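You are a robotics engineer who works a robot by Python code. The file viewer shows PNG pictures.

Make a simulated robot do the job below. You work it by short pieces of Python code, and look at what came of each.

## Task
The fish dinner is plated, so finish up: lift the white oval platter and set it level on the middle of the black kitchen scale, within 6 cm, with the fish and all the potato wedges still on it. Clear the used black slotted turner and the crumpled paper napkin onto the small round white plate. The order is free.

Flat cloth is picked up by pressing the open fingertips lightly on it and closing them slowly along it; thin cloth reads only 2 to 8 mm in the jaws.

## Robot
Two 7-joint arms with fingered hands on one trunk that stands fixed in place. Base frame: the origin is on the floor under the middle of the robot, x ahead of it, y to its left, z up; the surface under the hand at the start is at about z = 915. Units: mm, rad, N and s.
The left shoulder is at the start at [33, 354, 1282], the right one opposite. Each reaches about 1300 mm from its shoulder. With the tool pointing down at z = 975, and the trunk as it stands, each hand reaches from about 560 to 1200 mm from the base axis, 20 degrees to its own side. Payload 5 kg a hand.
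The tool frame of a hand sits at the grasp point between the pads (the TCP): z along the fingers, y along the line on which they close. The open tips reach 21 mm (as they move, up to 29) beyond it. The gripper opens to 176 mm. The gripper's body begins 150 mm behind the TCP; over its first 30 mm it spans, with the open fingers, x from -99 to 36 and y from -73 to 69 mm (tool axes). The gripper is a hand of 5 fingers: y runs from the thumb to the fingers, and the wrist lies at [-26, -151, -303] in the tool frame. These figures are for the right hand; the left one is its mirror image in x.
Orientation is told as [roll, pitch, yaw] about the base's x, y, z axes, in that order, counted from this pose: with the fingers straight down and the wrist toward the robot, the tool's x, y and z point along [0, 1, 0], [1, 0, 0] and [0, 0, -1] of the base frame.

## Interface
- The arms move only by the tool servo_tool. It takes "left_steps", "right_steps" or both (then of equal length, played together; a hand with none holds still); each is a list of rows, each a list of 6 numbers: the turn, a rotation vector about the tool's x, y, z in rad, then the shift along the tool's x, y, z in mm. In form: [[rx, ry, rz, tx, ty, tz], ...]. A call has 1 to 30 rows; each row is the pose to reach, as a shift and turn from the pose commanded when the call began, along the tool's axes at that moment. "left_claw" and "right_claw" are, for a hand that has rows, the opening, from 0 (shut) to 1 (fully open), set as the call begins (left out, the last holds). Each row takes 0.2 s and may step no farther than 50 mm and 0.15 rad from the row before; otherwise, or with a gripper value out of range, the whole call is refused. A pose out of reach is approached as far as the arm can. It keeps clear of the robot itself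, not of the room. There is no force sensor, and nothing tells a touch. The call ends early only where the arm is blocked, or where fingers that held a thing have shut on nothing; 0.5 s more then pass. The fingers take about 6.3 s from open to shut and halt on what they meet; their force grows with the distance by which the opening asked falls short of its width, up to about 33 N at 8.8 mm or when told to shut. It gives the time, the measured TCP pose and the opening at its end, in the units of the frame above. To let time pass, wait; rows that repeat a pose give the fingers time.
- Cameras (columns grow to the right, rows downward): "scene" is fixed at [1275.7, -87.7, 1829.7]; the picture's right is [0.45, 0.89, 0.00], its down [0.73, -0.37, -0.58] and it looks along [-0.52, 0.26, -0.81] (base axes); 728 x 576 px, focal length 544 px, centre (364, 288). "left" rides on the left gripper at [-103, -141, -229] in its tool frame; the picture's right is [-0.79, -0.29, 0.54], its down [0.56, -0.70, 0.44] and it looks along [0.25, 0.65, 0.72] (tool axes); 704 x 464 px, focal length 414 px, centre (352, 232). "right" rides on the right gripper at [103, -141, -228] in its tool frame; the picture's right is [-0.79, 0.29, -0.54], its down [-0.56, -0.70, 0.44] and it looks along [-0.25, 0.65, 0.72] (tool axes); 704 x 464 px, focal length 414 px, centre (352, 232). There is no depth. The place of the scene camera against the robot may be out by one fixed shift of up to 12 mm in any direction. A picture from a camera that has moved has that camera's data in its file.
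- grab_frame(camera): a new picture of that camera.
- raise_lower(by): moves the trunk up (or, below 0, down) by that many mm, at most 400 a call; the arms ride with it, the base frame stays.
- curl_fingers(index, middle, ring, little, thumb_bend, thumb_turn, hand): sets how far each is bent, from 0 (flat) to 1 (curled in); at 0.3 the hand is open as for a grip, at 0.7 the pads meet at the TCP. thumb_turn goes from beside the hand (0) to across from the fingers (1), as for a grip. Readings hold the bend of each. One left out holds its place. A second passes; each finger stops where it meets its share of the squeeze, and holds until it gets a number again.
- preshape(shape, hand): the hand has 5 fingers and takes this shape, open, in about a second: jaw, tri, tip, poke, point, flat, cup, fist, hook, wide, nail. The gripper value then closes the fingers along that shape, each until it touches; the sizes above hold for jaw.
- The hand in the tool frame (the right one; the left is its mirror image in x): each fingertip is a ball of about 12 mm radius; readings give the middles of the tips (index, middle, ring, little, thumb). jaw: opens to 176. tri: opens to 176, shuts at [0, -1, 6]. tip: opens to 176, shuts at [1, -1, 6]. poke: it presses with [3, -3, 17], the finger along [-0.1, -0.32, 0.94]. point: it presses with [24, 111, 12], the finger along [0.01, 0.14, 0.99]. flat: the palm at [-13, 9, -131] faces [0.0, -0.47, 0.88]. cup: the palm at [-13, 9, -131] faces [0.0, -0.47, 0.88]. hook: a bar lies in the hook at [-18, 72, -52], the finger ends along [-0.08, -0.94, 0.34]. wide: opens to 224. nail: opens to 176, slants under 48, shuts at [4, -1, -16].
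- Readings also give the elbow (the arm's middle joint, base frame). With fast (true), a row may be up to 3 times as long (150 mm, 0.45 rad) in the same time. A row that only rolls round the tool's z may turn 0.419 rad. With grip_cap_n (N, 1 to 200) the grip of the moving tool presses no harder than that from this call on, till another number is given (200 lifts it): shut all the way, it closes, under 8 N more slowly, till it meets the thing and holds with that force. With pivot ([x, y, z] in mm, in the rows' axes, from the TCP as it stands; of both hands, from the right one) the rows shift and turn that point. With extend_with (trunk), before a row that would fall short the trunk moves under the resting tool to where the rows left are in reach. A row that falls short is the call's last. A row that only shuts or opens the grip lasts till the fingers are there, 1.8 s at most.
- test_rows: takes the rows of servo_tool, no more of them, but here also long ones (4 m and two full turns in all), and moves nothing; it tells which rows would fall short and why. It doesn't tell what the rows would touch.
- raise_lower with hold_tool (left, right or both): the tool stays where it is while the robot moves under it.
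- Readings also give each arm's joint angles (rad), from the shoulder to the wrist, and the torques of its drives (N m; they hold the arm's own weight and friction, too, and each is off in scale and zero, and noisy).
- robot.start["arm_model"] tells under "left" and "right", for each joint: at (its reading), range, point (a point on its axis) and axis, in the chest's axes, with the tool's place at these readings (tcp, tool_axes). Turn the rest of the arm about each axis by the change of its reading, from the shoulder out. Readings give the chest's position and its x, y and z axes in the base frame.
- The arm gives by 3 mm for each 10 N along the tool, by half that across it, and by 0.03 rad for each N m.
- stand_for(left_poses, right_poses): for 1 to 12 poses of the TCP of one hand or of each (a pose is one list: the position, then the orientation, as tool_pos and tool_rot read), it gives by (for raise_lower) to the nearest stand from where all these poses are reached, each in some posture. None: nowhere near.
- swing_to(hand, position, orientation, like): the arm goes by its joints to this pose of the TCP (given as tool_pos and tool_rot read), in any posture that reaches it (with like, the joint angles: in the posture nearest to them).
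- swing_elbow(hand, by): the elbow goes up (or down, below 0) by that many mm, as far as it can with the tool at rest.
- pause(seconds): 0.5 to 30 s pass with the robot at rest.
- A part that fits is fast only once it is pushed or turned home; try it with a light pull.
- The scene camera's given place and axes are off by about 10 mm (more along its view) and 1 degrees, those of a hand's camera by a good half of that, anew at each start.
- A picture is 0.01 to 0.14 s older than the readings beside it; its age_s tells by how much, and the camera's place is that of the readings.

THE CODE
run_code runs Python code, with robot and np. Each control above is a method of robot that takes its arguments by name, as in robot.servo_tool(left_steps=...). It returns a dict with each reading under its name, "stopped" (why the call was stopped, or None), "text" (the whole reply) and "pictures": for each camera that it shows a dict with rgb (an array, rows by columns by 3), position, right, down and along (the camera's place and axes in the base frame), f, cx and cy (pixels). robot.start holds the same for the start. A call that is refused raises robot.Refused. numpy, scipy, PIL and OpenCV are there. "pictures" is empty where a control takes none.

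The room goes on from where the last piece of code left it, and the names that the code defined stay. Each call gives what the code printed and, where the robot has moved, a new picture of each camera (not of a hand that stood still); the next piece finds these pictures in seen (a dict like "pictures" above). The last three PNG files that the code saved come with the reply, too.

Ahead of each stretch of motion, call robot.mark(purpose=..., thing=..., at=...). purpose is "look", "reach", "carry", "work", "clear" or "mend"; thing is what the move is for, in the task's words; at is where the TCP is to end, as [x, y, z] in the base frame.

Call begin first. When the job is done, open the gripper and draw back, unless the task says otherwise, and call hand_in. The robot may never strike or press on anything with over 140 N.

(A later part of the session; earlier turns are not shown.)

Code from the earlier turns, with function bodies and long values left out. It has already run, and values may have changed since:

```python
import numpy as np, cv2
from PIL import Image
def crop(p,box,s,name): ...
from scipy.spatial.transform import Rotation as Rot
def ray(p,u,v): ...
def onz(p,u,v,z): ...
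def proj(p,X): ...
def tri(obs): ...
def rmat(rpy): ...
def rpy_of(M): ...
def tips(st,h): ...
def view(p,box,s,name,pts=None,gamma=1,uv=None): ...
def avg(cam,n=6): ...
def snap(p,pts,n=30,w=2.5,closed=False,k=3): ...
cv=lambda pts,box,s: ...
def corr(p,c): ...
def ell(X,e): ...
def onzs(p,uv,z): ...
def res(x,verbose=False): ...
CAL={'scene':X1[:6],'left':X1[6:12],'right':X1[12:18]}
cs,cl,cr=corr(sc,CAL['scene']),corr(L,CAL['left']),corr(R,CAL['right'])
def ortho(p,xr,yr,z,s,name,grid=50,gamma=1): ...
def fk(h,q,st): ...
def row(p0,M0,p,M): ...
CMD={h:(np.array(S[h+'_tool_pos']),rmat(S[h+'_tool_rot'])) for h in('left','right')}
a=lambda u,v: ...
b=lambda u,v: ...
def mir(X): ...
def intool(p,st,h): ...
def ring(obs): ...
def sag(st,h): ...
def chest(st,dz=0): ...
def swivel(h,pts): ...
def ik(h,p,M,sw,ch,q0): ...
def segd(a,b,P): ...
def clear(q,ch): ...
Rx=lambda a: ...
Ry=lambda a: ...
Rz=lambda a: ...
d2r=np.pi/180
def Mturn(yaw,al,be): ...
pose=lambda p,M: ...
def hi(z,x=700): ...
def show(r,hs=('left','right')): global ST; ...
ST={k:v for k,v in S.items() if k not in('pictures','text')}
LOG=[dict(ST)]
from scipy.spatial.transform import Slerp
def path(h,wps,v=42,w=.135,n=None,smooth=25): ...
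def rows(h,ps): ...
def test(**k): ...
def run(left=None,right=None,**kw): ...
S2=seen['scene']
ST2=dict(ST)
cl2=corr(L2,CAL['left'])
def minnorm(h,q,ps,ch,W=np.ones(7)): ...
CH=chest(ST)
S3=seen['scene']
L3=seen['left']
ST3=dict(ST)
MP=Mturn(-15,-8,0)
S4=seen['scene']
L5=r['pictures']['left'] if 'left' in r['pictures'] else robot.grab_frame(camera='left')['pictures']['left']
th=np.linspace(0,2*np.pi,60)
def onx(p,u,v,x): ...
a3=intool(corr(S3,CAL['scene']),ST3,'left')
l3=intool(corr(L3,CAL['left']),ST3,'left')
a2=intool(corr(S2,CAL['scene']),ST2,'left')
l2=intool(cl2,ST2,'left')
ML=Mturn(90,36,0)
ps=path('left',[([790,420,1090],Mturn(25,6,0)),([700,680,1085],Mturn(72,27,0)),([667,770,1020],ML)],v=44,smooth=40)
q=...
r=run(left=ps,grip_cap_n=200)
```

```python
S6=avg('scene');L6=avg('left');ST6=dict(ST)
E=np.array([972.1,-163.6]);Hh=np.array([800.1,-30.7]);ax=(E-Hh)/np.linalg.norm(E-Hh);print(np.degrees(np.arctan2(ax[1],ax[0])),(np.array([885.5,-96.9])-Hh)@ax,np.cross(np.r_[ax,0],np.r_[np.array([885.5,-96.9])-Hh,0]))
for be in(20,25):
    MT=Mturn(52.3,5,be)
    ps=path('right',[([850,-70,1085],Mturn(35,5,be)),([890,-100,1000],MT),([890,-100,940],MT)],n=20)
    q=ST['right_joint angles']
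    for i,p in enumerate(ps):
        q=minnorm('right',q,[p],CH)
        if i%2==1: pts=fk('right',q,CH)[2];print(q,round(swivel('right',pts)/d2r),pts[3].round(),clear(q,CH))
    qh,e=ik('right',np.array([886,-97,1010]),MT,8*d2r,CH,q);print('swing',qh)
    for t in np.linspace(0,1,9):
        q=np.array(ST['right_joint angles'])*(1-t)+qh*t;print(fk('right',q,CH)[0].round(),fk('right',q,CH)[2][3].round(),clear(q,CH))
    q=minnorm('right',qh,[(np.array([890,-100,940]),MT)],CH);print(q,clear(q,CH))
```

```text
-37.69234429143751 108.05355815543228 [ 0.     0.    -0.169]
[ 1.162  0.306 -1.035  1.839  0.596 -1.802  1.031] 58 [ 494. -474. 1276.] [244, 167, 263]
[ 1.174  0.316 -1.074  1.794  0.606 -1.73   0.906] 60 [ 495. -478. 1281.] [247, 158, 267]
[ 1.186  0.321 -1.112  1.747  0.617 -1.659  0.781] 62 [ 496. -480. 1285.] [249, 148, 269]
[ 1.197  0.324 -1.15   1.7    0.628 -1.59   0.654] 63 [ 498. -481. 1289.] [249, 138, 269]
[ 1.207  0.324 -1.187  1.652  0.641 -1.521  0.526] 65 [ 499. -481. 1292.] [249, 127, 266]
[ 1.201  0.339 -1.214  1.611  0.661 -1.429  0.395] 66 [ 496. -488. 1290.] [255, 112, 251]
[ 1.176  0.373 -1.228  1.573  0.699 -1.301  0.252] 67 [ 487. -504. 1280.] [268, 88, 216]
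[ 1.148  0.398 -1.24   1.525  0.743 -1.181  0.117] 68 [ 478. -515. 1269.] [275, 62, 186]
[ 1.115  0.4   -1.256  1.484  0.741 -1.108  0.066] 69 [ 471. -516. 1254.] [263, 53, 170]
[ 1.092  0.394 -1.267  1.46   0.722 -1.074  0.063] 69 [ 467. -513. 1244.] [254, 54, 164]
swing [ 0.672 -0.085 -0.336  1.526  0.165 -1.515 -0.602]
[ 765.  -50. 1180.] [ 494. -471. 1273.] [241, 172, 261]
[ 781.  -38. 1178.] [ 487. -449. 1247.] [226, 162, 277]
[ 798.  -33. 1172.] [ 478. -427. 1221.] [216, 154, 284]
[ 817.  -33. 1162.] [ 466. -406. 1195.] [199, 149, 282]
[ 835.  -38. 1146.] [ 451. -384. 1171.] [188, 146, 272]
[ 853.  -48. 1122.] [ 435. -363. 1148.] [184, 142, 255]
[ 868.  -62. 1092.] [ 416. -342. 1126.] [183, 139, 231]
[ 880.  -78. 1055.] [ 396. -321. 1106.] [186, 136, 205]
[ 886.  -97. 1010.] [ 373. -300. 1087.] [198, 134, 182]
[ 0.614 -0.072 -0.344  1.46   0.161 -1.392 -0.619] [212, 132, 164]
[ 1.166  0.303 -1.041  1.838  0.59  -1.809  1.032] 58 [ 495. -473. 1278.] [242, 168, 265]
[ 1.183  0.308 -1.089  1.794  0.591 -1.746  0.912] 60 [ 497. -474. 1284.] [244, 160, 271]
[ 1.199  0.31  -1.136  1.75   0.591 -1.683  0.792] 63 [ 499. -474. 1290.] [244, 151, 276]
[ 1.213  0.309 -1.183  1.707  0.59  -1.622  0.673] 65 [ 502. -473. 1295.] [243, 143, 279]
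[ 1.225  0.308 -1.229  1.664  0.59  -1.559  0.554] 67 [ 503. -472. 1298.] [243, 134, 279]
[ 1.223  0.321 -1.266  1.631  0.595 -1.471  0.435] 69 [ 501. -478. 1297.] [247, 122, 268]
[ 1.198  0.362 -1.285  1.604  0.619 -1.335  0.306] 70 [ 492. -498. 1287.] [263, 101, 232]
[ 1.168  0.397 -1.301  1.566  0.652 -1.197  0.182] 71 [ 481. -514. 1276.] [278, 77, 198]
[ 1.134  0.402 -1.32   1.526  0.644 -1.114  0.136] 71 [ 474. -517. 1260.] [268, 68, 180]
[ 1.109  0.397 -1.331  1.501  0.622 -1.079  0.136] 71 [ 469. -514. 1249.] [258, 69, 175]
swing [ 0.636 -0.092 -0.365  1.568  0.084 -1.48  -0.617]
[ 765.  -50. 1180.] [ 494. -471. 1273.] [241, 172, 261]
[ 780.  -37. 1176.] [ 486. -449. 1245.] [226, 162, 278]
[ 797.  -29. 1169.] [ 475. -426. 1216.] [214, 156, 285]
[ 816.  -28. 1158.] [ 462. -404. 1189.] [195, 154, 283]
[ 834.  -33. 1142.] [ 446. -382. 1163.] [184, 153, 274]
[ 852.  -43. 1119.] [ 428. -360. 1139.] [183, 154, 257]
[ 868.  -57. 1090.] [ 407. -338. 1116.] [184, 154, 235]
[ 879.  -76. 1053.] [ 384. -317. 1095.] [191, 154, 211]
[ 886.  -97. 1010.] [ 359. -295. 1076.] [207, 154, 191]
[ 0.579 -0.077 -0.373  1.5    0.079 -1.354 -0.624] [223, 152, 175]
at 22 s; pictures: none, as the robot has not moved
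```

```python
robot.mark(purpose='reach',thing='black slotted turner',at=[893,-103,940])
r=robot.preshape(shape='tri',hand='right');show(r,['right'])
MT=Mturn(52.3,4,20)
r=run(right=path('right',[([790,-45,1172],Mturn(9,1,5))],n=5),right_claw=.27);show(r,['right'])
qh,e=ik('right',np.array([888,-99,1010]),MT,6*d2r,CH,qh);print(qh,clear(qh,CH))
r=robot.swing_to(hand='right',position=[888,-99,1010],orientation=[float(v) for v in rpy_of(MT)],like=[float(v) for v in qh]);show(r,['right'])
CMD['right']=(np.array([888,-99,1010.]),MT);print(rpy_of(MT),clear(ST['right_joint angles'],CH))
```

```text
t 23.2 stopped None chest [21.8, -0.8, 1462.4] [0.9998, -0.0001, -0.021]
right [762.5, -50.9, 1180.2] [-0.002, 0.001, -0.004] gap 174.4 bend [0.31, 0.3, 0.94, 0.93, 0.31, 0.97] 
  q [1.157, 0.297, -1.011, 1.857, 0.588, -1.847, 1.105] elbow [473.6, -471.9, 1280.7] sw 57 
  tau [71.06, -5.73, 28.94, 15.65, -3.93, 2.4, -0.2] 
  tips [[15.1, 98.9, 5.9], [-15.9, 99.8, 7.8], [-44.1, -13.8, -93.6], [-65.1, -14.9, -100.8], [0.2, -100.5, 4.6]]
t 25.5 stopped None chest [21.8, -0.9, 1462.4] [0.9998, -0.0001, -0.021]
right [788.7, -47.0, 1172.5] [-0.088, 0.019, 0.158] gap 47.8 bend [0.61, 0.61, 0.96, 0.97, 0.59, 1.0] 
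  q [1.196, 0.284, -1.045, 1.765, 0.628, -1.761, 0.915] elbow [481.7, -464.2, 1297.6] sw 59 
  tau [72.91, -5.98, 31.11, 14.59, -3.57, 2.46, -0.27] 
  tips [[15.0, 33.4, 5.6], [-15.7, 32.8, 5.6], [-44.0, -13.1, -97.6], [-62.0, -13.6, -109.0], [0.3, -36.1, 4.0]]
right err [-1.3 -2.   0.5] [-0.001  0.001  0.002]
t 25.5 stopped None chest [21.8, -0.9, 1462.4] [0.9998, -0.0001, -0.021]
right [788.7, -47.0, 1172.5] [-0.088, 0.019, 0.158] gap 47.8 bend [0.61, 0.61, 0.96, 0.97, 0.59, 1.0] 
  q [1.196, 0.284, -1.045, 1.765, 0.628, -1.761, 0.915] elbow [481.7, -464.2, 1297.6] sw 59 
  tau [72.91, -5.98, 31.11, 14.59, -3.57, 2.46, -0.27] 
  tips [[15.0, 33.4, 5.6], [-15.7, 32.8, 5.6], [-44.0, -13.1, -97.6], [-62.0, -13.6, -109.0], [0.3, -36.1, 4.0]]
[ 0.658 -0.1   -0.305  1.533  0.158 -1.505 -0.634] [202, 132, 175]
t 28.7 stopped None chest [23.8, 0.9, 1463.0] [0.9998, 0.0, -0.021]
right [888.1, -98.7, 1010.0] [-0.345, 0.063, 0.888] gap 47.7 bend [0.59, 0.6, 0.95, 0.96, 0.59, 1.0] 
  q [0.815, 0.187, -0.681, 1.525, 0.464, -1.391, -0.298] elbow [400.0, -422.7, 1142.4] sw 34 
  tau [74.47, -8.53, 22.27, 29.28, -0.5, 4.7, 0.06] 
  tips [[14.3, 35.5, 6.5], [-16.4, 36.1, 7.0], [-42.8, -11.3, -96.9], [-63.9, -13.7, -108.0], [0.5, -37.3, 5.6]]
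[-0.35   0.066  0.889] [169, 89, 176]
at 29 s; pictures: scene, right
```

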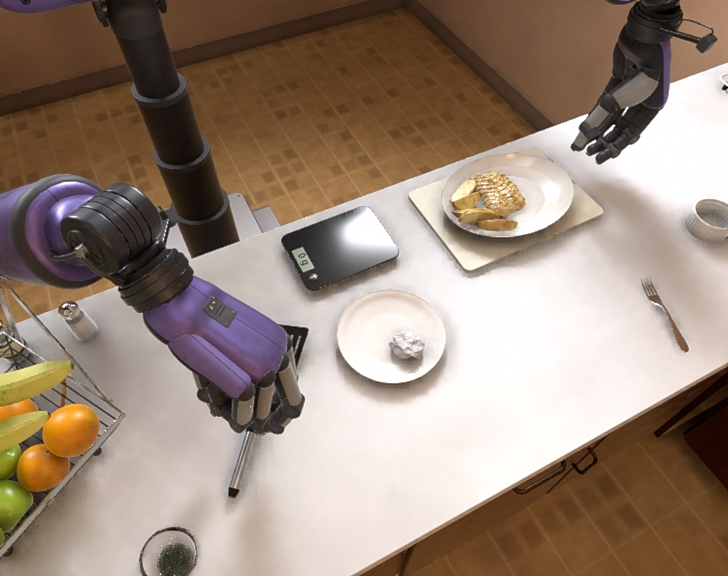

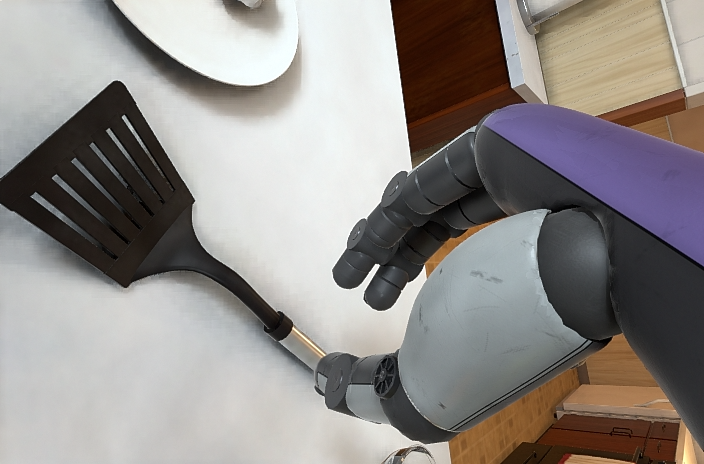

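```python
S7=avg('scene');R7=avg('right');ST7=dict(ST);cr7=corr(R7,CAL['right'])
A=Image.fromarray(S6['rgb']).crop((0,230,140,480)).resize((560,1000),Image.BICUBIC);B=Image.fromarray(S7['rgb']).crop((0,230,140,480)).resize((560,1000),Image.BICUBIC)
Image.fromarray(np.hstack([A,B,np.clip(4*np.abs(np.array(A).astype(int)-np.array(B)),0,255).astype(np.uint8)])).save('a.png')
view(cr7,(0,60,360,420),3,'b.png',np.array([[760.9,59.9,953],[824,.2,923],[776.3,-61.6,923.8],[885.5,-96.9,934.5]]),gamma=.7)
view(cr7,(230,280,350,400),8,'c.png',gamma=.8)
```

```text
at 29 s; pictures: a.png, b.png, c.png
```

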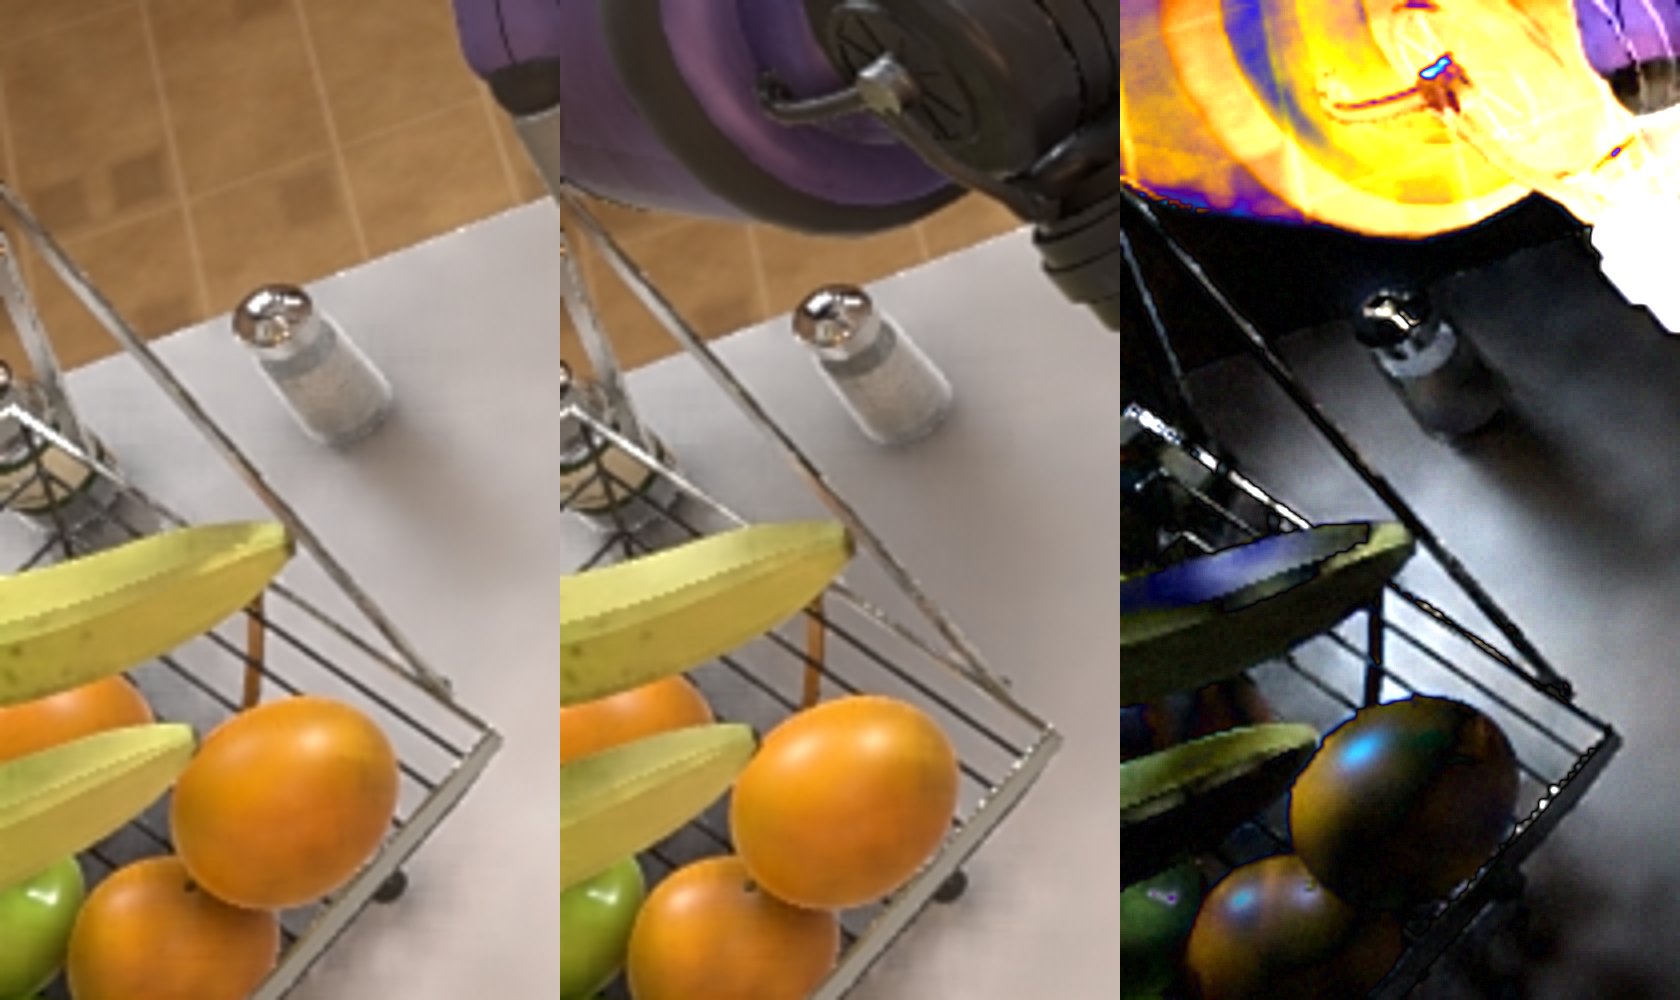

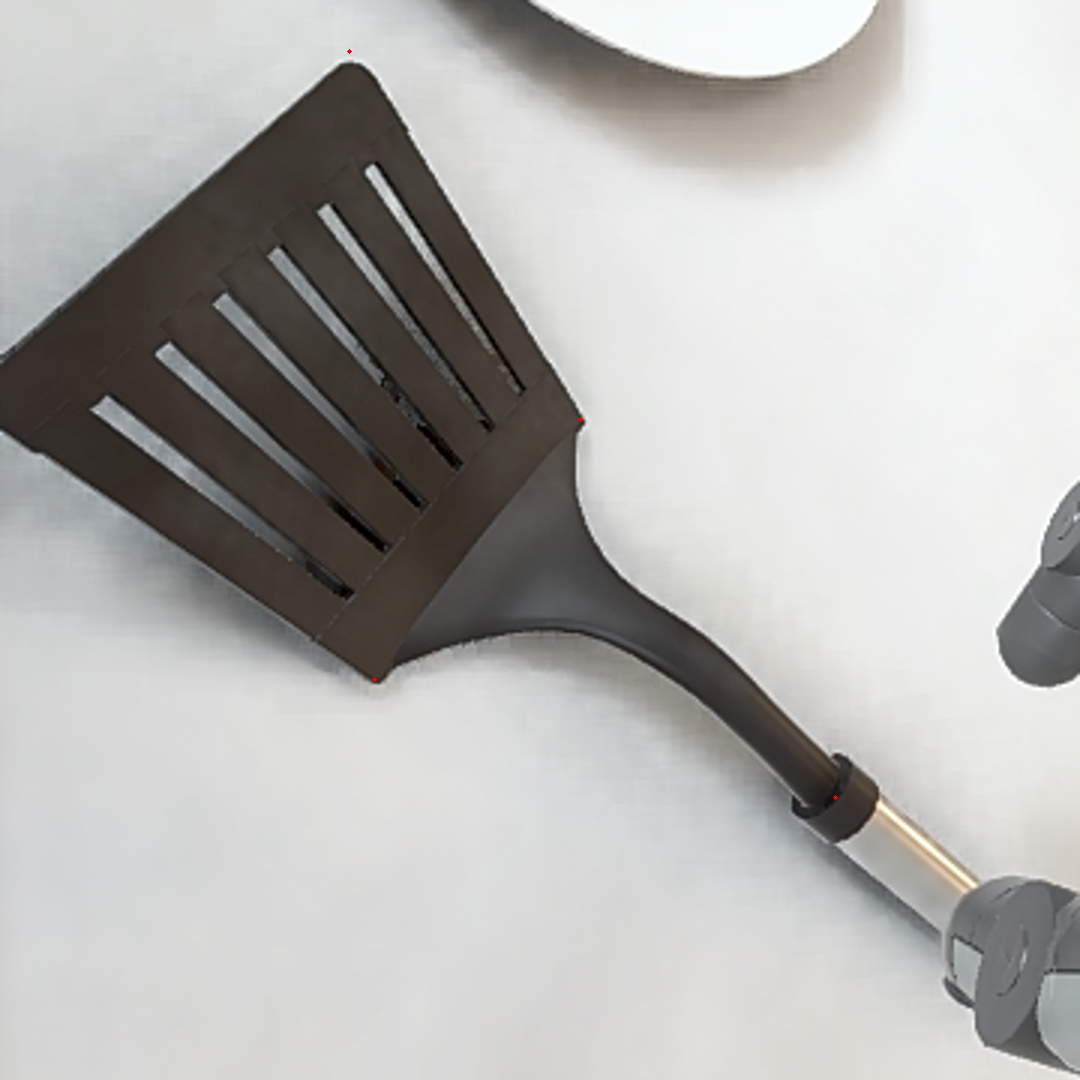

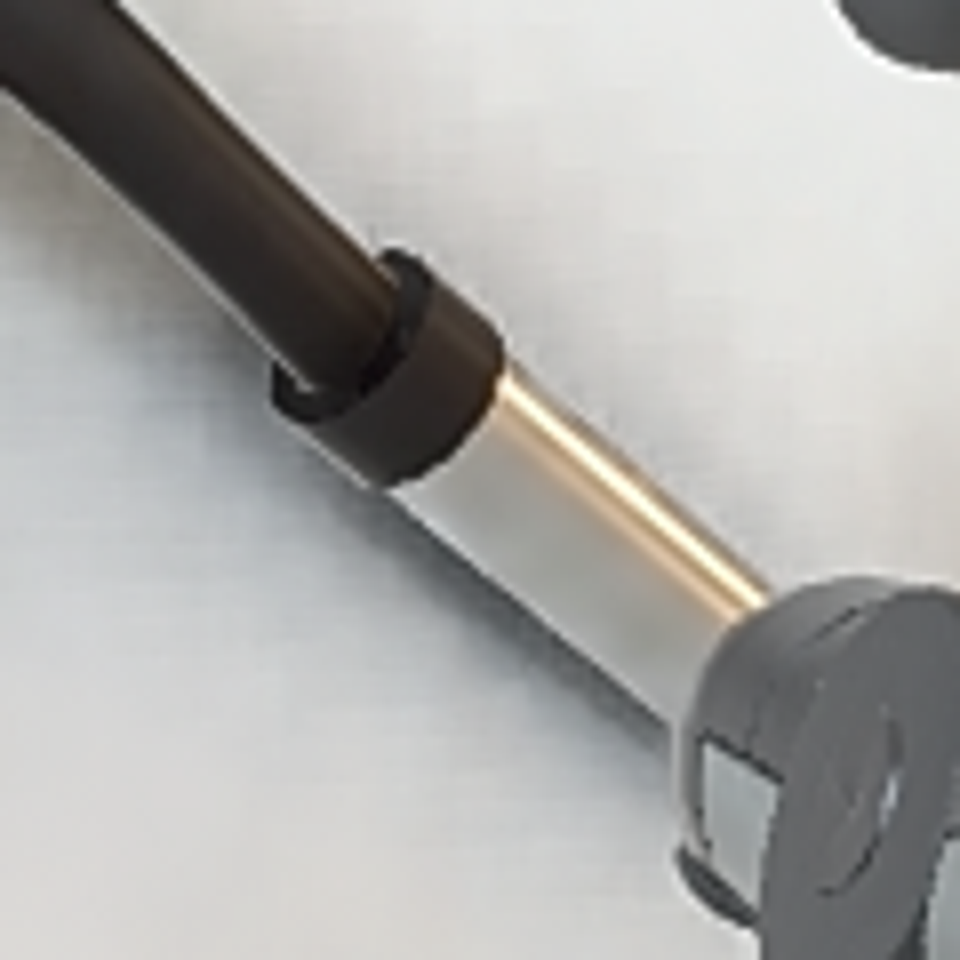

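```python
for sw in(34,15,8,0):
    q,e=ik('right',*CMD['right'],sw*d2r,CH,ST['right_joint angles']);print(sw,fk('right',q,ST)[2][3],clear(q,CH))
r=robot.swing_elbow(hand='right',by=-48);print(r['text'][:200]);show(r,['right']);print(clear(ST['right_joint angles'],CH))
G=np.array([895,-104.3,940.5])
q=minnorm('right',ST['right_joint angles'],path('right',[(G,MT)]),CH);print(q,clear(q,CH),fk('right',q,CH)[2][3])
```

```text
34 [ 401.62  -423.526 1140.111] [169, 90, 175]
15 [ 368.527 -337.649 1098.624] [193, 119, 175]
8 [ 356.994 -302.926 1091.167] [199, 129, 175]
0 [ 344.593 -262.219 1088.076] [214, 139, 175]
time_s: 30.2
left_tool_pos: [665.9, 769.6, 1018.1]
left_tool_rot: [0.002, 0.628, 1.575]
left_finger_gap: 70.9
left_shape: jaw
left_bend: [0.54, 0.54, 0.54, 0.54, 0.54, 1.0]
left_fingertips: [[-10.8, 4
t 30.2 stopped None chest [23.0, 1.0, 1463.9] [0.9998, 0.0, -0.0211]
right [888.5, -99.0, 1010.2] [-0.343, 0.064, 0.888] gap 47.7 bend [0.59, 0.6, 0.95, 0.96, 0.59, 1.0] 
  q [0.686, -0.035, -0.377, 1.525, 0.229, -1.487, -0.56] elbow [362.5, -325.1, 1096.9] sw 12 
  tau [73.31, -13.89, 7.88, 33.18, 0.59, 4.9, 0.11] 
  tips [[14.3, 35.5, 6.5], [-16.4, 36.1, 7.0], [-42.8, -11.3, -96.9], [-63.9, -13.7, -108.0], [0.5, -37.3, 5.6]]
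[193, 121, 175]
[ 0.629 -0.021 -0.387  1.46   0.221 -1.366 -0.583] [207, 119, 155] [ 358.147 -329.412 1071.533]
at 30 s; pictures: scene
```

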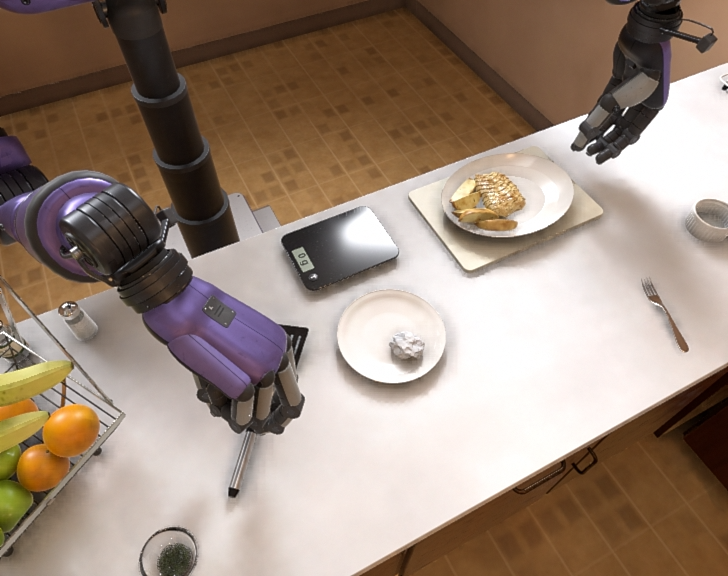

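```python
r=run(right=path('right',[(G,MT)],v=24));print(clear(ST['right_joint angles'],CH),tips(ST,'right'))
R8=robot.grab_frame(camera='right')['pictures']['right']
r=run(right=[CMD['right']],right_claw=0,grip_cap_n=20);print(tips(ST,'right'))
R9=robot.grab_frame(camera='right')['pictures']['right'];ST9=dict(ST)
view(R8,(180,200,420,420),4,'a.png',gamma=.7);view(R9,(180,200,420,420),4,'b.png',gamma=.7)
```

```text
t 31.6 stopped None chest [21.3, -0.8, 1462.3] [0.9998, 0.0, -0.0205]
right [894.5, -103.8, 948.2] [-0.353, 0.077, 0.883] gap 47.7 bend [0.59, 0.6, 0.95, 0.96, 0.59, 1.0] 
  q [0.733, 0.133, -0.618, 1.45, 0.377, -1.323, -0.384] elbow [373.2, -399.9, 1113.4] sw 29 
  tau [64.56, -9.04, 15.8, 26.24, -0.07, 3.75, 0.07] 
  tips [[14.3, 35.5, 6.5], [-16.4, 36.1, 7.0], [-42.8, -11.3, -96.9], [-63.9, -13.7, -108.0], [-2.8, -39.2, 4.9]]
right err [-0.5  0.5  7.7] [-0.011  0.005 -0.006]
[172, 101, 163] [[ 907.799  -70.017  934.459]
 [ 931.066  -87.349  944.527]
 [ 897.657 -110.45  1054.478]
 [ 909.336 -121.379 1072.32 ]
 [ 872.85  -136.957  947.596]]
t 36.7 stopped None chest [21.2, -0.9, 1462.2] [0.9998, 0.0, -0.0204]
right [894.8, -104.7, 947.8] [-0.352, 0.075, 0.886] gap 17.0 bend [0.7, 0.7, 0.97, 0.98, 0.6, 1.0] 
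  q [0.731, 0.134, -0.616, 1.45, 0.38, -1.321, -0.387] elbow [375.8, -401.5, 1111.9] sw 29 
  tau [65.38, -9.8, 15.14, 26.95, 0.72, 4.2, 0.26] 
  tips [[15.5, 10.4, 5.8], [-15.2, 9.9, 6.7], [-42.7, -11.8, -103.1], [-62.3, -12.7, -113.5], [-2.7, -32.6, 4.7]]
right err [-0.2 -0.4  7.3] [-0.009  0.004 -0.003]
[[ 891.128  -89.355  936.263]
 [ 913.835 -107.6    946.013]
 [ 896.155 -110.212 1059.871]
 [ 907.843 -119.317 1076.412]
 [ 877.291 -132.709  946.772]]
at 37 s; pictures: scene, right, a.png, b.png
```

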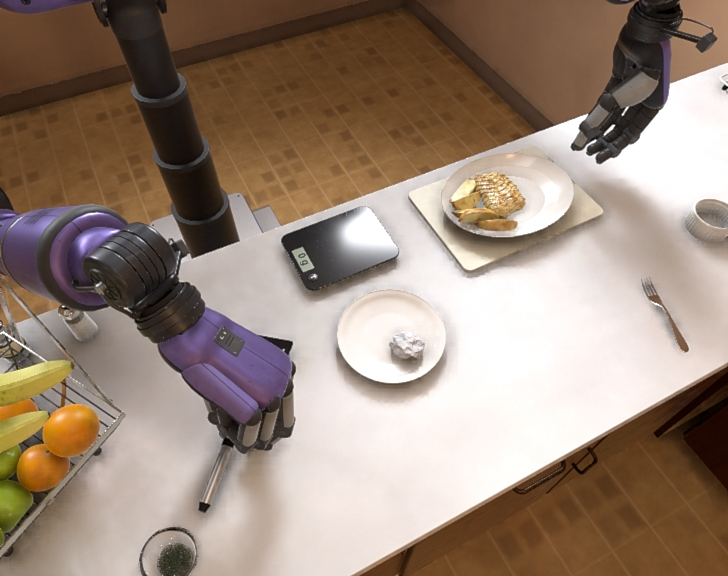

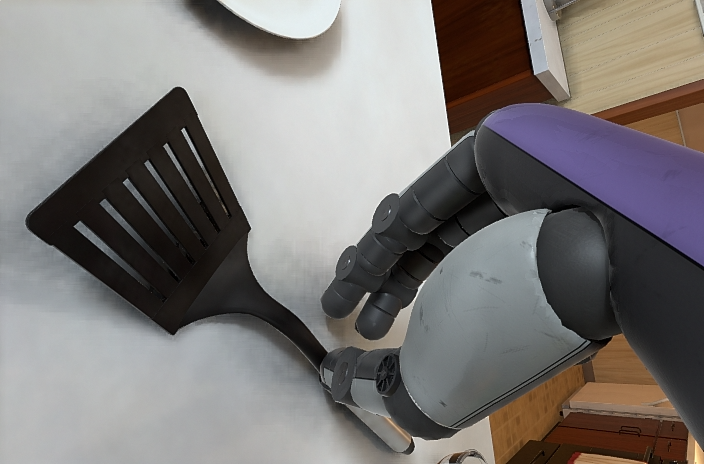

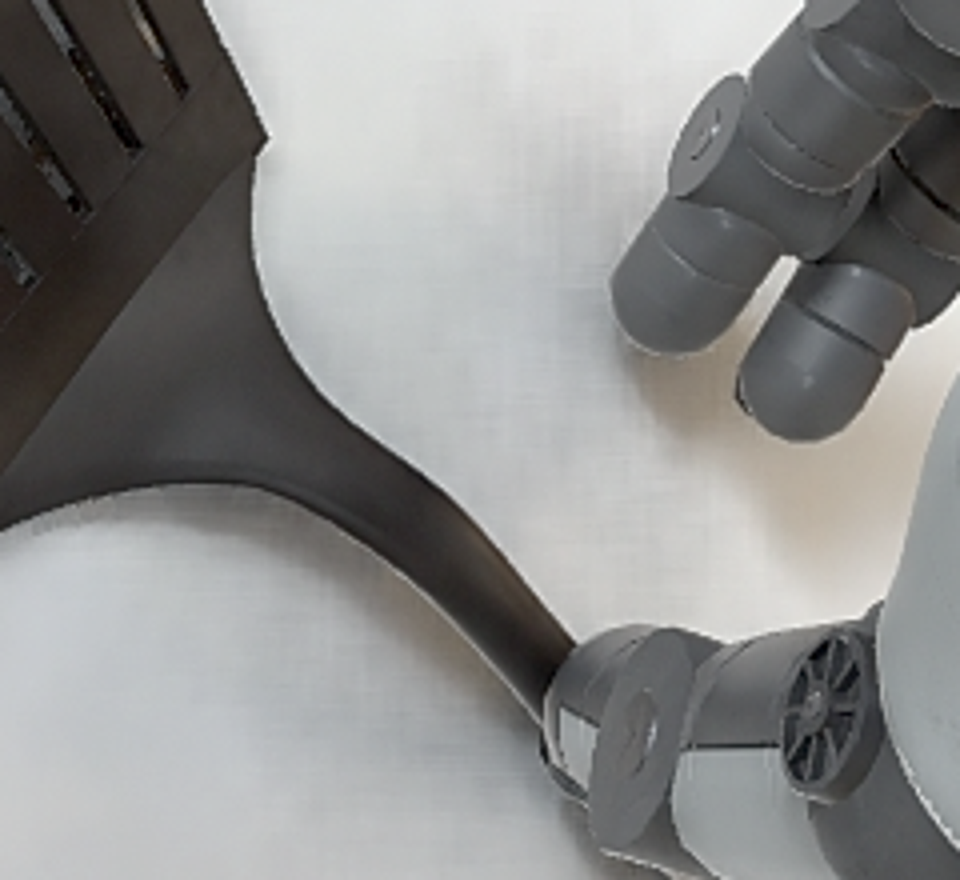

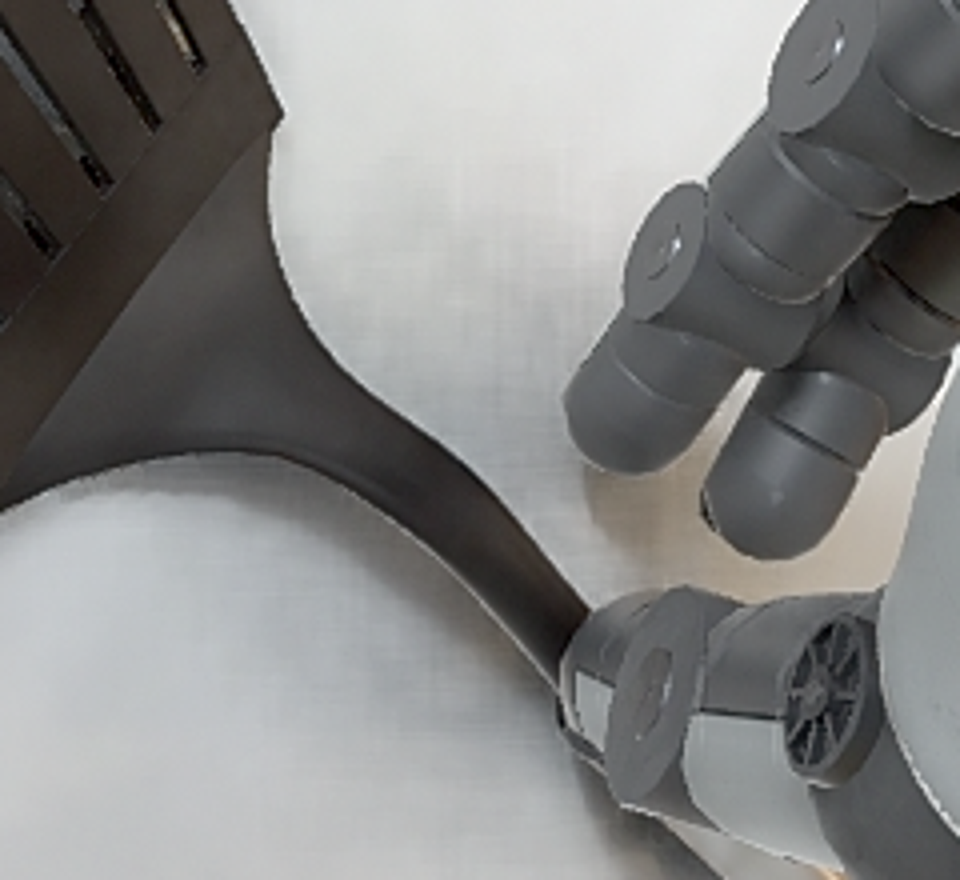

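```python
S9=avg('scene');cr9=corr(R9,CAL['right'])
print('end',onz(cs,202.5,511.5,930),tri([(cs,202.5,511.5),(cr9,411,451)]))
print('heel',onz(cr9,250.5,228.5,923),onz(cr9,173,335,923.8),'tip',onz(cr9,180,86,952))
print('collar',onz(cs,228,443,934.5))
A=Image.fromarray(S6['rgb']).crop((0,200,140,450)).resize((560,1000),Image.BICUBIC);B=Image.fromarray(S9['rgb']).crop((0,200,140,450)).resize((560,1000),Image.BICUBIC)
Image.fromarray(np.hstack([A,B])).save('a.png')
view(corr(S9,CAL['scene']),(170,330,320,530),5,'b.png',tips(ST,'right'),gamma=.6)
view(cr9,(290,300,450,464),6,'c.png',tips(ST,'right'),gamma=.7)
```

```text
end [ 972.589 -210.732  930.   ] (array([ 971.7, -211.4,  927.6]), [0.3, 0.3])
heel [831.831 -39.529 923.   ] [781.08  -98.057 923.8  ] tip [773.282  22.523 952.   ]
collar [ 890.356 -141.302  934.5  ]
at 39 s; pictures: a.png, b.png, c.png
```

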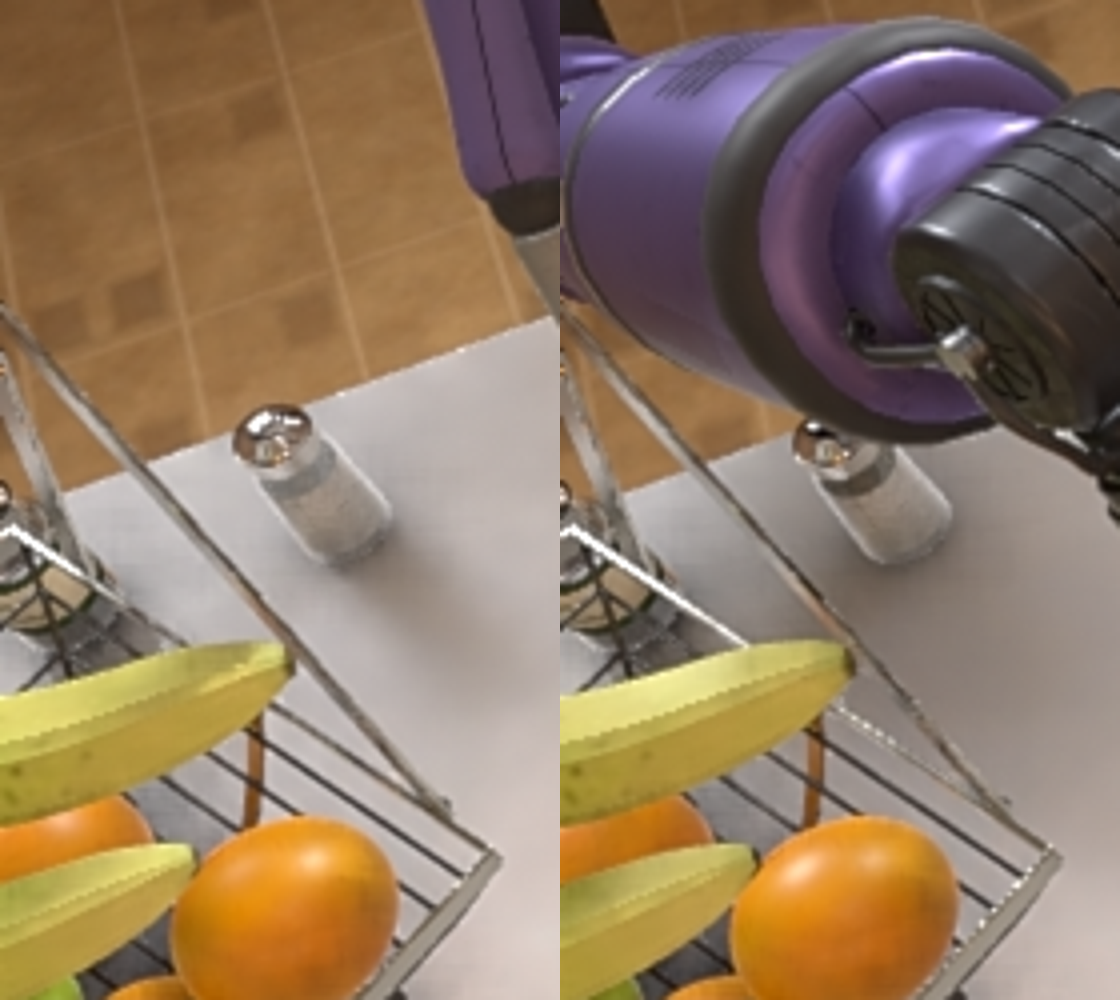

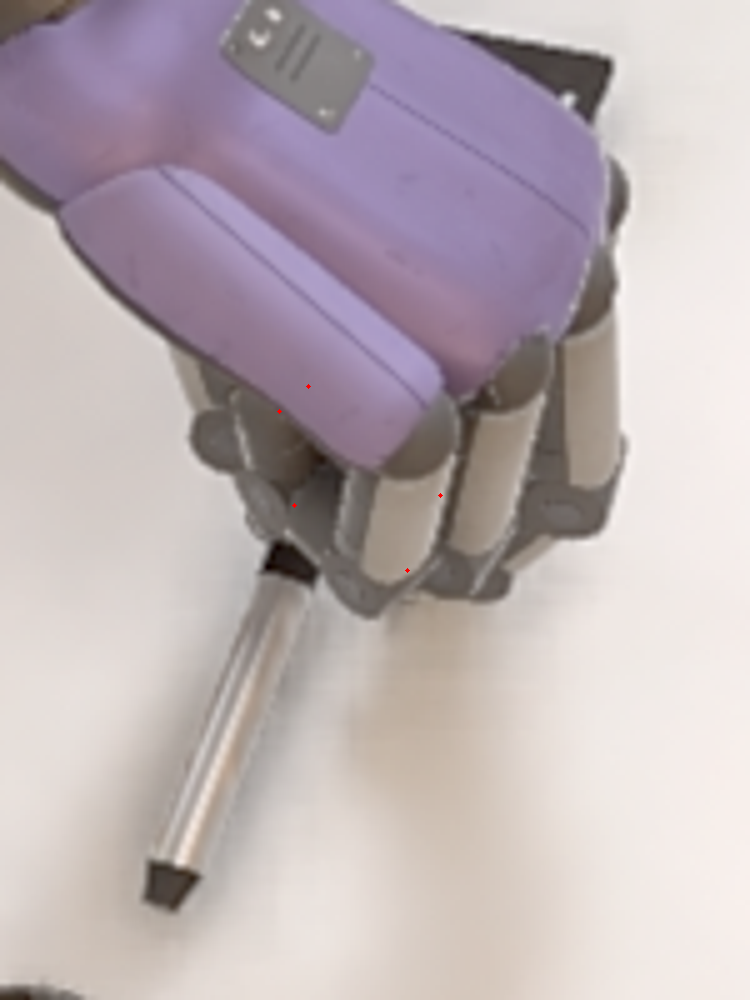

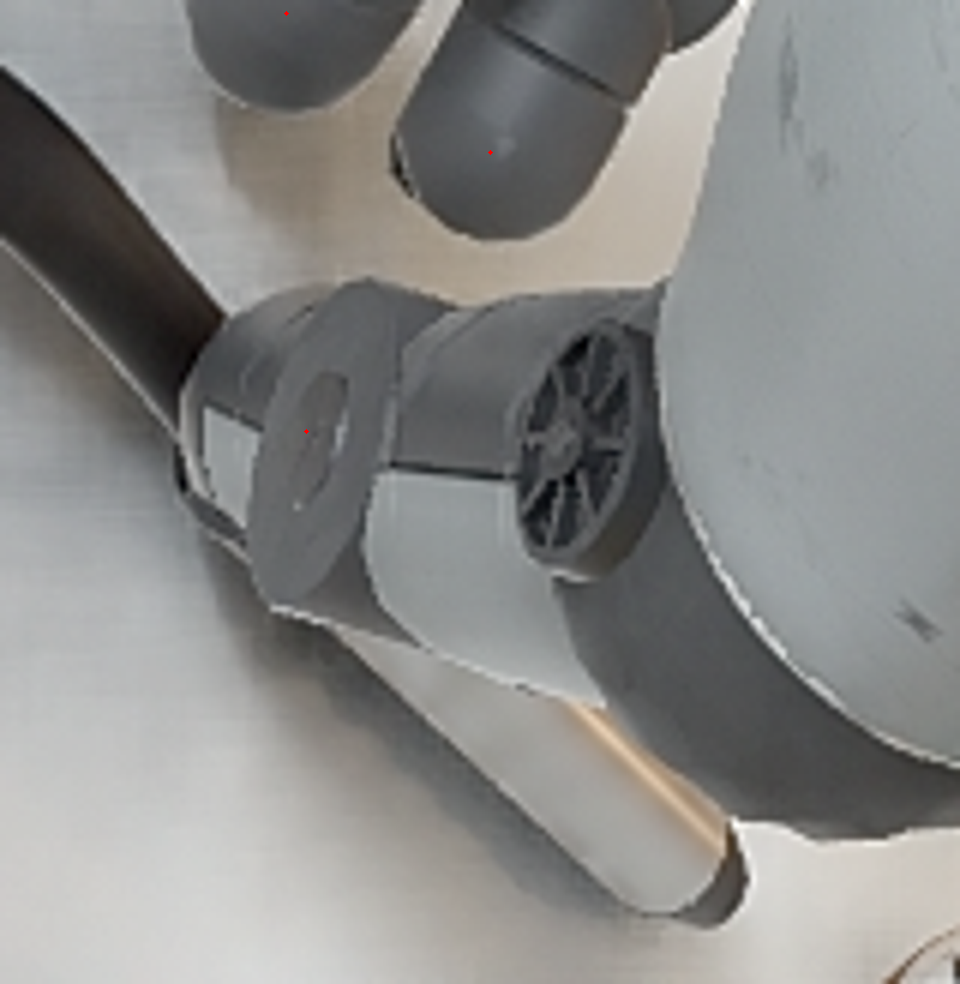

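```python
nrm=np.array([-ax[1],ax[0],0])
for u,v in((835,797),(812,785),(765,727),(715,675),(660,640),(600,600),(540,570),(900,860),(940,895)):
    o,d=ray(cr7,u/3,60+v/3);t=((np.r_[Hh,0]-o)@nrm)/(d@nrm);X=o+t*d;print(round(87+(X[:2]-Hh)@ax),X,d@nrm,d[2])
H2=np.array([806.5,-68.8]);E2=np.array([972.2,-211]);ax2=(E2-H2)/np.linalg.norm(E2-H2);n2=np.array([-ax2[1],ax2[0],0]);print(np.degrees(np.arctan2(*ax2[::-1])))
for u,v in((560,625),(510,560),(460,505),(400,465),(330,425)):
    o,d=ray(cr9,180+u/4,200+v/4);t=((np.r_[H2,0]-o)@n2)/(d@n2);X=o+t*d;print(round(87+(X[:2]-H2)@ax2),X)
MT2=Mturn(49.3,4,19);G2=np.array([893,-109,940.])
q=minnorm('right',ST['right_joint angles'],[(G2,MT2)],CH);print(q,clear(q,CH),87+(G2[:2]-H2)@ax2,(G2[:2]-H2)@n2[:2])
print(G2+np.array([[15,62,6.5],[-16,62,7],[0,-64,5.3],[15,19,6],[-16,21,7],[0,-20,5]])@MT2.T)
```

```text
195 [885.824 -96.936 933.998] 0.3625274239820644 -0.7747404862297634
189 [881.041 -93.241 930.86 ] 0.3632046884459915 -0.7854721613437086
164 [860.941 -77.71  939.477] 0.384793941622916 -0.8051541173257443
143 [844.35  -64.891 943.819] 0.4004621473479809 -0.8237760144774022
128 [832.826 -55.987 939.559] 0.40304660172754053 -0.8430750850798556
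112 [820.254 -46.273 935.785] 0.4057697306359703 -0.8612450005884064
100 [810.154 -38.468 928.141] 0.40174787058086564 -0.8777228729336537
227 [ 911.021 -116.406  929.258] 0.34131848767114575 -0.7425921564055383
246 [ 926.297 -128.21   928.   ] 0.3299741421992763 -0.7212915822234367
-40.63544840153525
168 [ 868.339 -121.869  938.274]
150 [ 854.686 -110.152  942.609]
136 [ 843.947 -100.936  944.395]
126 [836.256 -94.336 940.742]
116 [828.553 -87.726 935.061]
[ 0.713  0.135 -0.603  1.463  0.359 -1.324 -0.341] [174, 101, 155] 178.82213082320433 25.82607773329798
[[ 924.951  -55.5    924.896]
 [ 947.274  -74.746  934.517]
 [ 851.329 -157.857  939.222]
 [ 896.139  -87.251  928.204]
 [ 919.897 -105.147  937.222]
 [ 880.649 -125.153  936.603]]
at 39 s; pictures: none, as the robot has not moved
```

```python
def seg(h,a,b,n=20):
    pa,Ma,_=fk(h,a[h+'_joint angles'],ST);pb,Mb,pts=fk(h,b[h+'_joint angles'],ST)
    sl=Slerp([0,1],Rot.from_matrix([Ma,Mb]));ps=[(pa+(pb-pa)*t,sl(t).as_matrix()) for t in np.linspace(0,1,n+1)[1:]]
    q=minnorm(h,a[h+'_joint angles'],ps,ST)
    print(h,a['time_s'],b['time_s'],'from',round(swivel(h,fk(h,a[h+'_joint angles'],ST)[2])/d2r,1),'pred',round(swivel(h,fk(h,q,ST)[2])/d2r,1),'got',round(swivel(h,pts)/d2r,1),q,b[h+'_joint angles'])
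for a_,b_ in zip(LOG[:-1],LOG[1:]):
    for h in('left','right'):
        if np.abs(np.array(a_[h+'_joint angles'])-b_[h+'_joint angles']).max()>.03: seg(h,a_,b_)
```

```text
left 0.0 3.4 from 45.5 pred 55.6 got 57.2 [ 0.363  1.075 -0.001  2.107  0.995 -1.55   0.462] [0.363, 1.098, -0.016, 2.107, 1.007, -1.529, 0.475]
right 0.0 3.4 from 56.2 pred 56.9 got 56.9 [ 1.155  0.298 -1.011  1.861  0.59  -1.843  1.105] [1.155, 0.298, -1.011, 1.861, 0.59, -1.843, 1.105]
left 3.4 6.6 from 57.2 pred 39.8 got 39.4 [ 0.99   0.382 -0.585  1.077  0.624 -1.11   0.12 ] [0.988, 0.379, -0.578, 1.077, 0.62, -1.112, 0.117]
left 6.6 8.1 from 39.4 pred 39.1 got 38.5 [ 0.987  0.323 -0.597  0.894  0.634 -1.025  0.05 ] [0.984, 0.319, -0.586, 0.894, 0.627, -1.028, 0.045]
left 12.2 15.5 from 38.5 pred 39.7 got 41.2 [ 0.625  0.411 -0.633  1.688  0.385 -1.207  0.416] [0.637, 0.426, -0.656, 1.688, 0.394, -1.199, 0.436]
left 16.8 18.0 from 41.2 pred 41.4 got 41.2 [ 0.686  0.451 -0.626  1.777  0.444 -1.317  0.445] [0.684, 0.449, -0.623, 1.777, 0.442, -1.318, 0.442]
left 18.0 22.3 from 41.2 pred 31.8 got 65.8 [ 0.494  0.764  0.173  1.447  0.622 -2.057  1.324] [0.545, 1.138, -0.333, 1.447, 1.148, -1.742, 1.593]
right 23.2 25.5 from 56.9 pred 59.1 got 58.9 [ 1.199  0.286 -1.049  1.765  0.631 -1.759  0.918] [1.196, 0.284, -1.045, 1.765, 0.628, -1.761, 0.915]
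right 25.5 28.7 from 58.9 pred 67.5 got 34.4 [ 1.138  0.411 -1.215  1.525  0.768 -1.151  0.053] [0.815, 0.187, -0.681, 1.525, 0.464, -1.391, -0.298]
right 28.7 30.2 from 34.4 pred 34.3 got 12.1 [ 0.815  0.187 -0.678  1.525  0.467 -1.392 -0.297] [0.686, -0.035, -0.377, 1.525, 0.229, -1.487, -0.56]
right 30.2 31.6 from 12.1 pred 12.5 got 28.9 [ 0.645 -0.027 -0.392  1.45   0.211 -1.38  -0.577] [0.733, 0.133, -0.618, 1.45, 0.377, -1.323, -0.384]
at 39 s; pictures: none, as the robot has not moved
```

```python
robot.mark(purpose='mend',thing='black slotted turner',at=[885,-32,962])
ps=[(G+[0,0,3.5],MT),(G+[0,1,4],MT)]
for t in np.cumsum([.4,.8,1,1,1,1,1,.8,.4])/7.4: ps.append((G+[-10*t,1+71*t,4],MT))
ps+=[(G+[-10,72,8],MT),(G+[-10,72,18],MT),(G+[-10,72,24],MT)]
r=run(right=ps,right_claw=.27)
print(clear(ST['right_joint angles'],CH))
```

```text
t 42.8 stopped None chest [23.6, 1.0, 1463.5] [0.9998, 0.0, -0.0211]
right [885.4, -31.8, 965.7] [-0.345, 0.064, 0.888] gap 45.3 bend [0.59, 0.59, 0.95, 0.96, 0.6, 1.0] 
  q [0.787, 0.08, -0.712, 1.428, 0.365, -1.328, -0.276] elbow [392.3, -370.5, 1126.0] sw 31 
  tau [74.76, -15.51, 18.49, 31.84, -0.6, 4.55, -0.04] 
  tips [[15.3, 35.8, 6.7], [-14.9, 36.3, 6.7], [-44.2, -11.6, -97.3], [-63.7, -15.6, -108.0], [0.0, -37.0, 6.2]]
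right err [0.4 0.5 1.2] [ 0.004  0.003 -0.001]
[177, 140, 228]
at 43 s; pictures: scene, right
```

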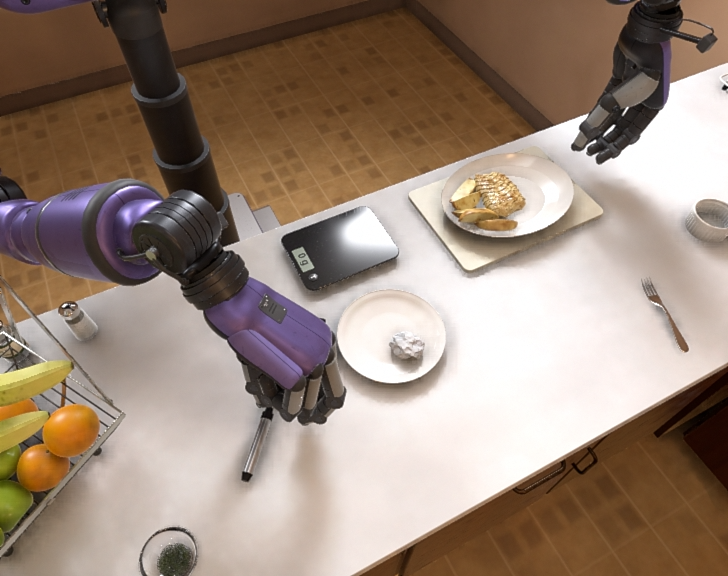

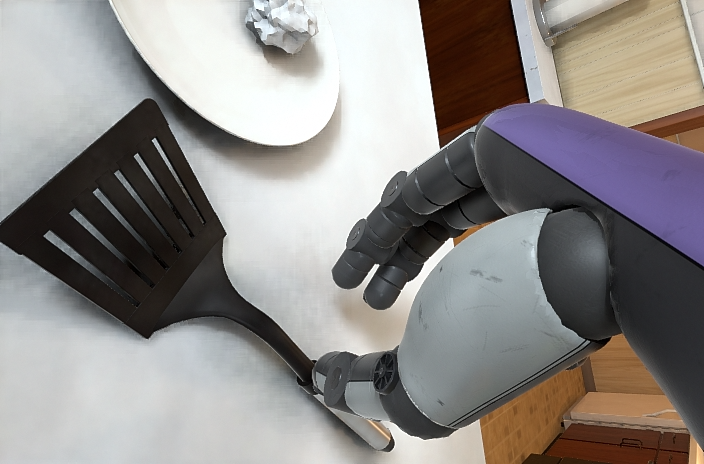

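```python
S10=avg('scene');R10=avg('right');ST10=dict(ST);cr10=corr(R10,CAL['right'])
print('end',tri([(cs,245.5,480.5),(cr10,391,448.5)]),'collar',tri([(cs,266.8,414.5),(cr10,315,379)]),onz(cs,266.8,414.5,933))
h1,h2=onz(cr10,227,233,923),onz(cr10,147,338,923.8);print(h1,h2,(h1+h2)/2)
print('napkin',tri([(cs,407,345.5),(cr10,281,18)]))
view(S10,(220,380,320,500),7,'a.png',uv=[(245.5,480.5),(266.8,414.5)],gamma=.6)
view(cr10,(120,210,420,464),3.5,'b.png',uv=[(391,448.5),(315,379),(227,233),(147,338)],gamma=.6)
```

```text
end (array([ 957.3, -138. ,  927.8]), [1.3, 1.3]) collar (array([873. , -67.8, 934.1]), [0.5, 0.5]) [872.615 -67.367 933.   ]
[817.312  31.691 923.   ] [766.227 -27.488 923.8  ] [791.769   2.102 923.4  ]
napkin (array([866.8, 205.7, 935.8]), [1.2, 1.2])
at 43 s; pictures: a.png, b.png
```

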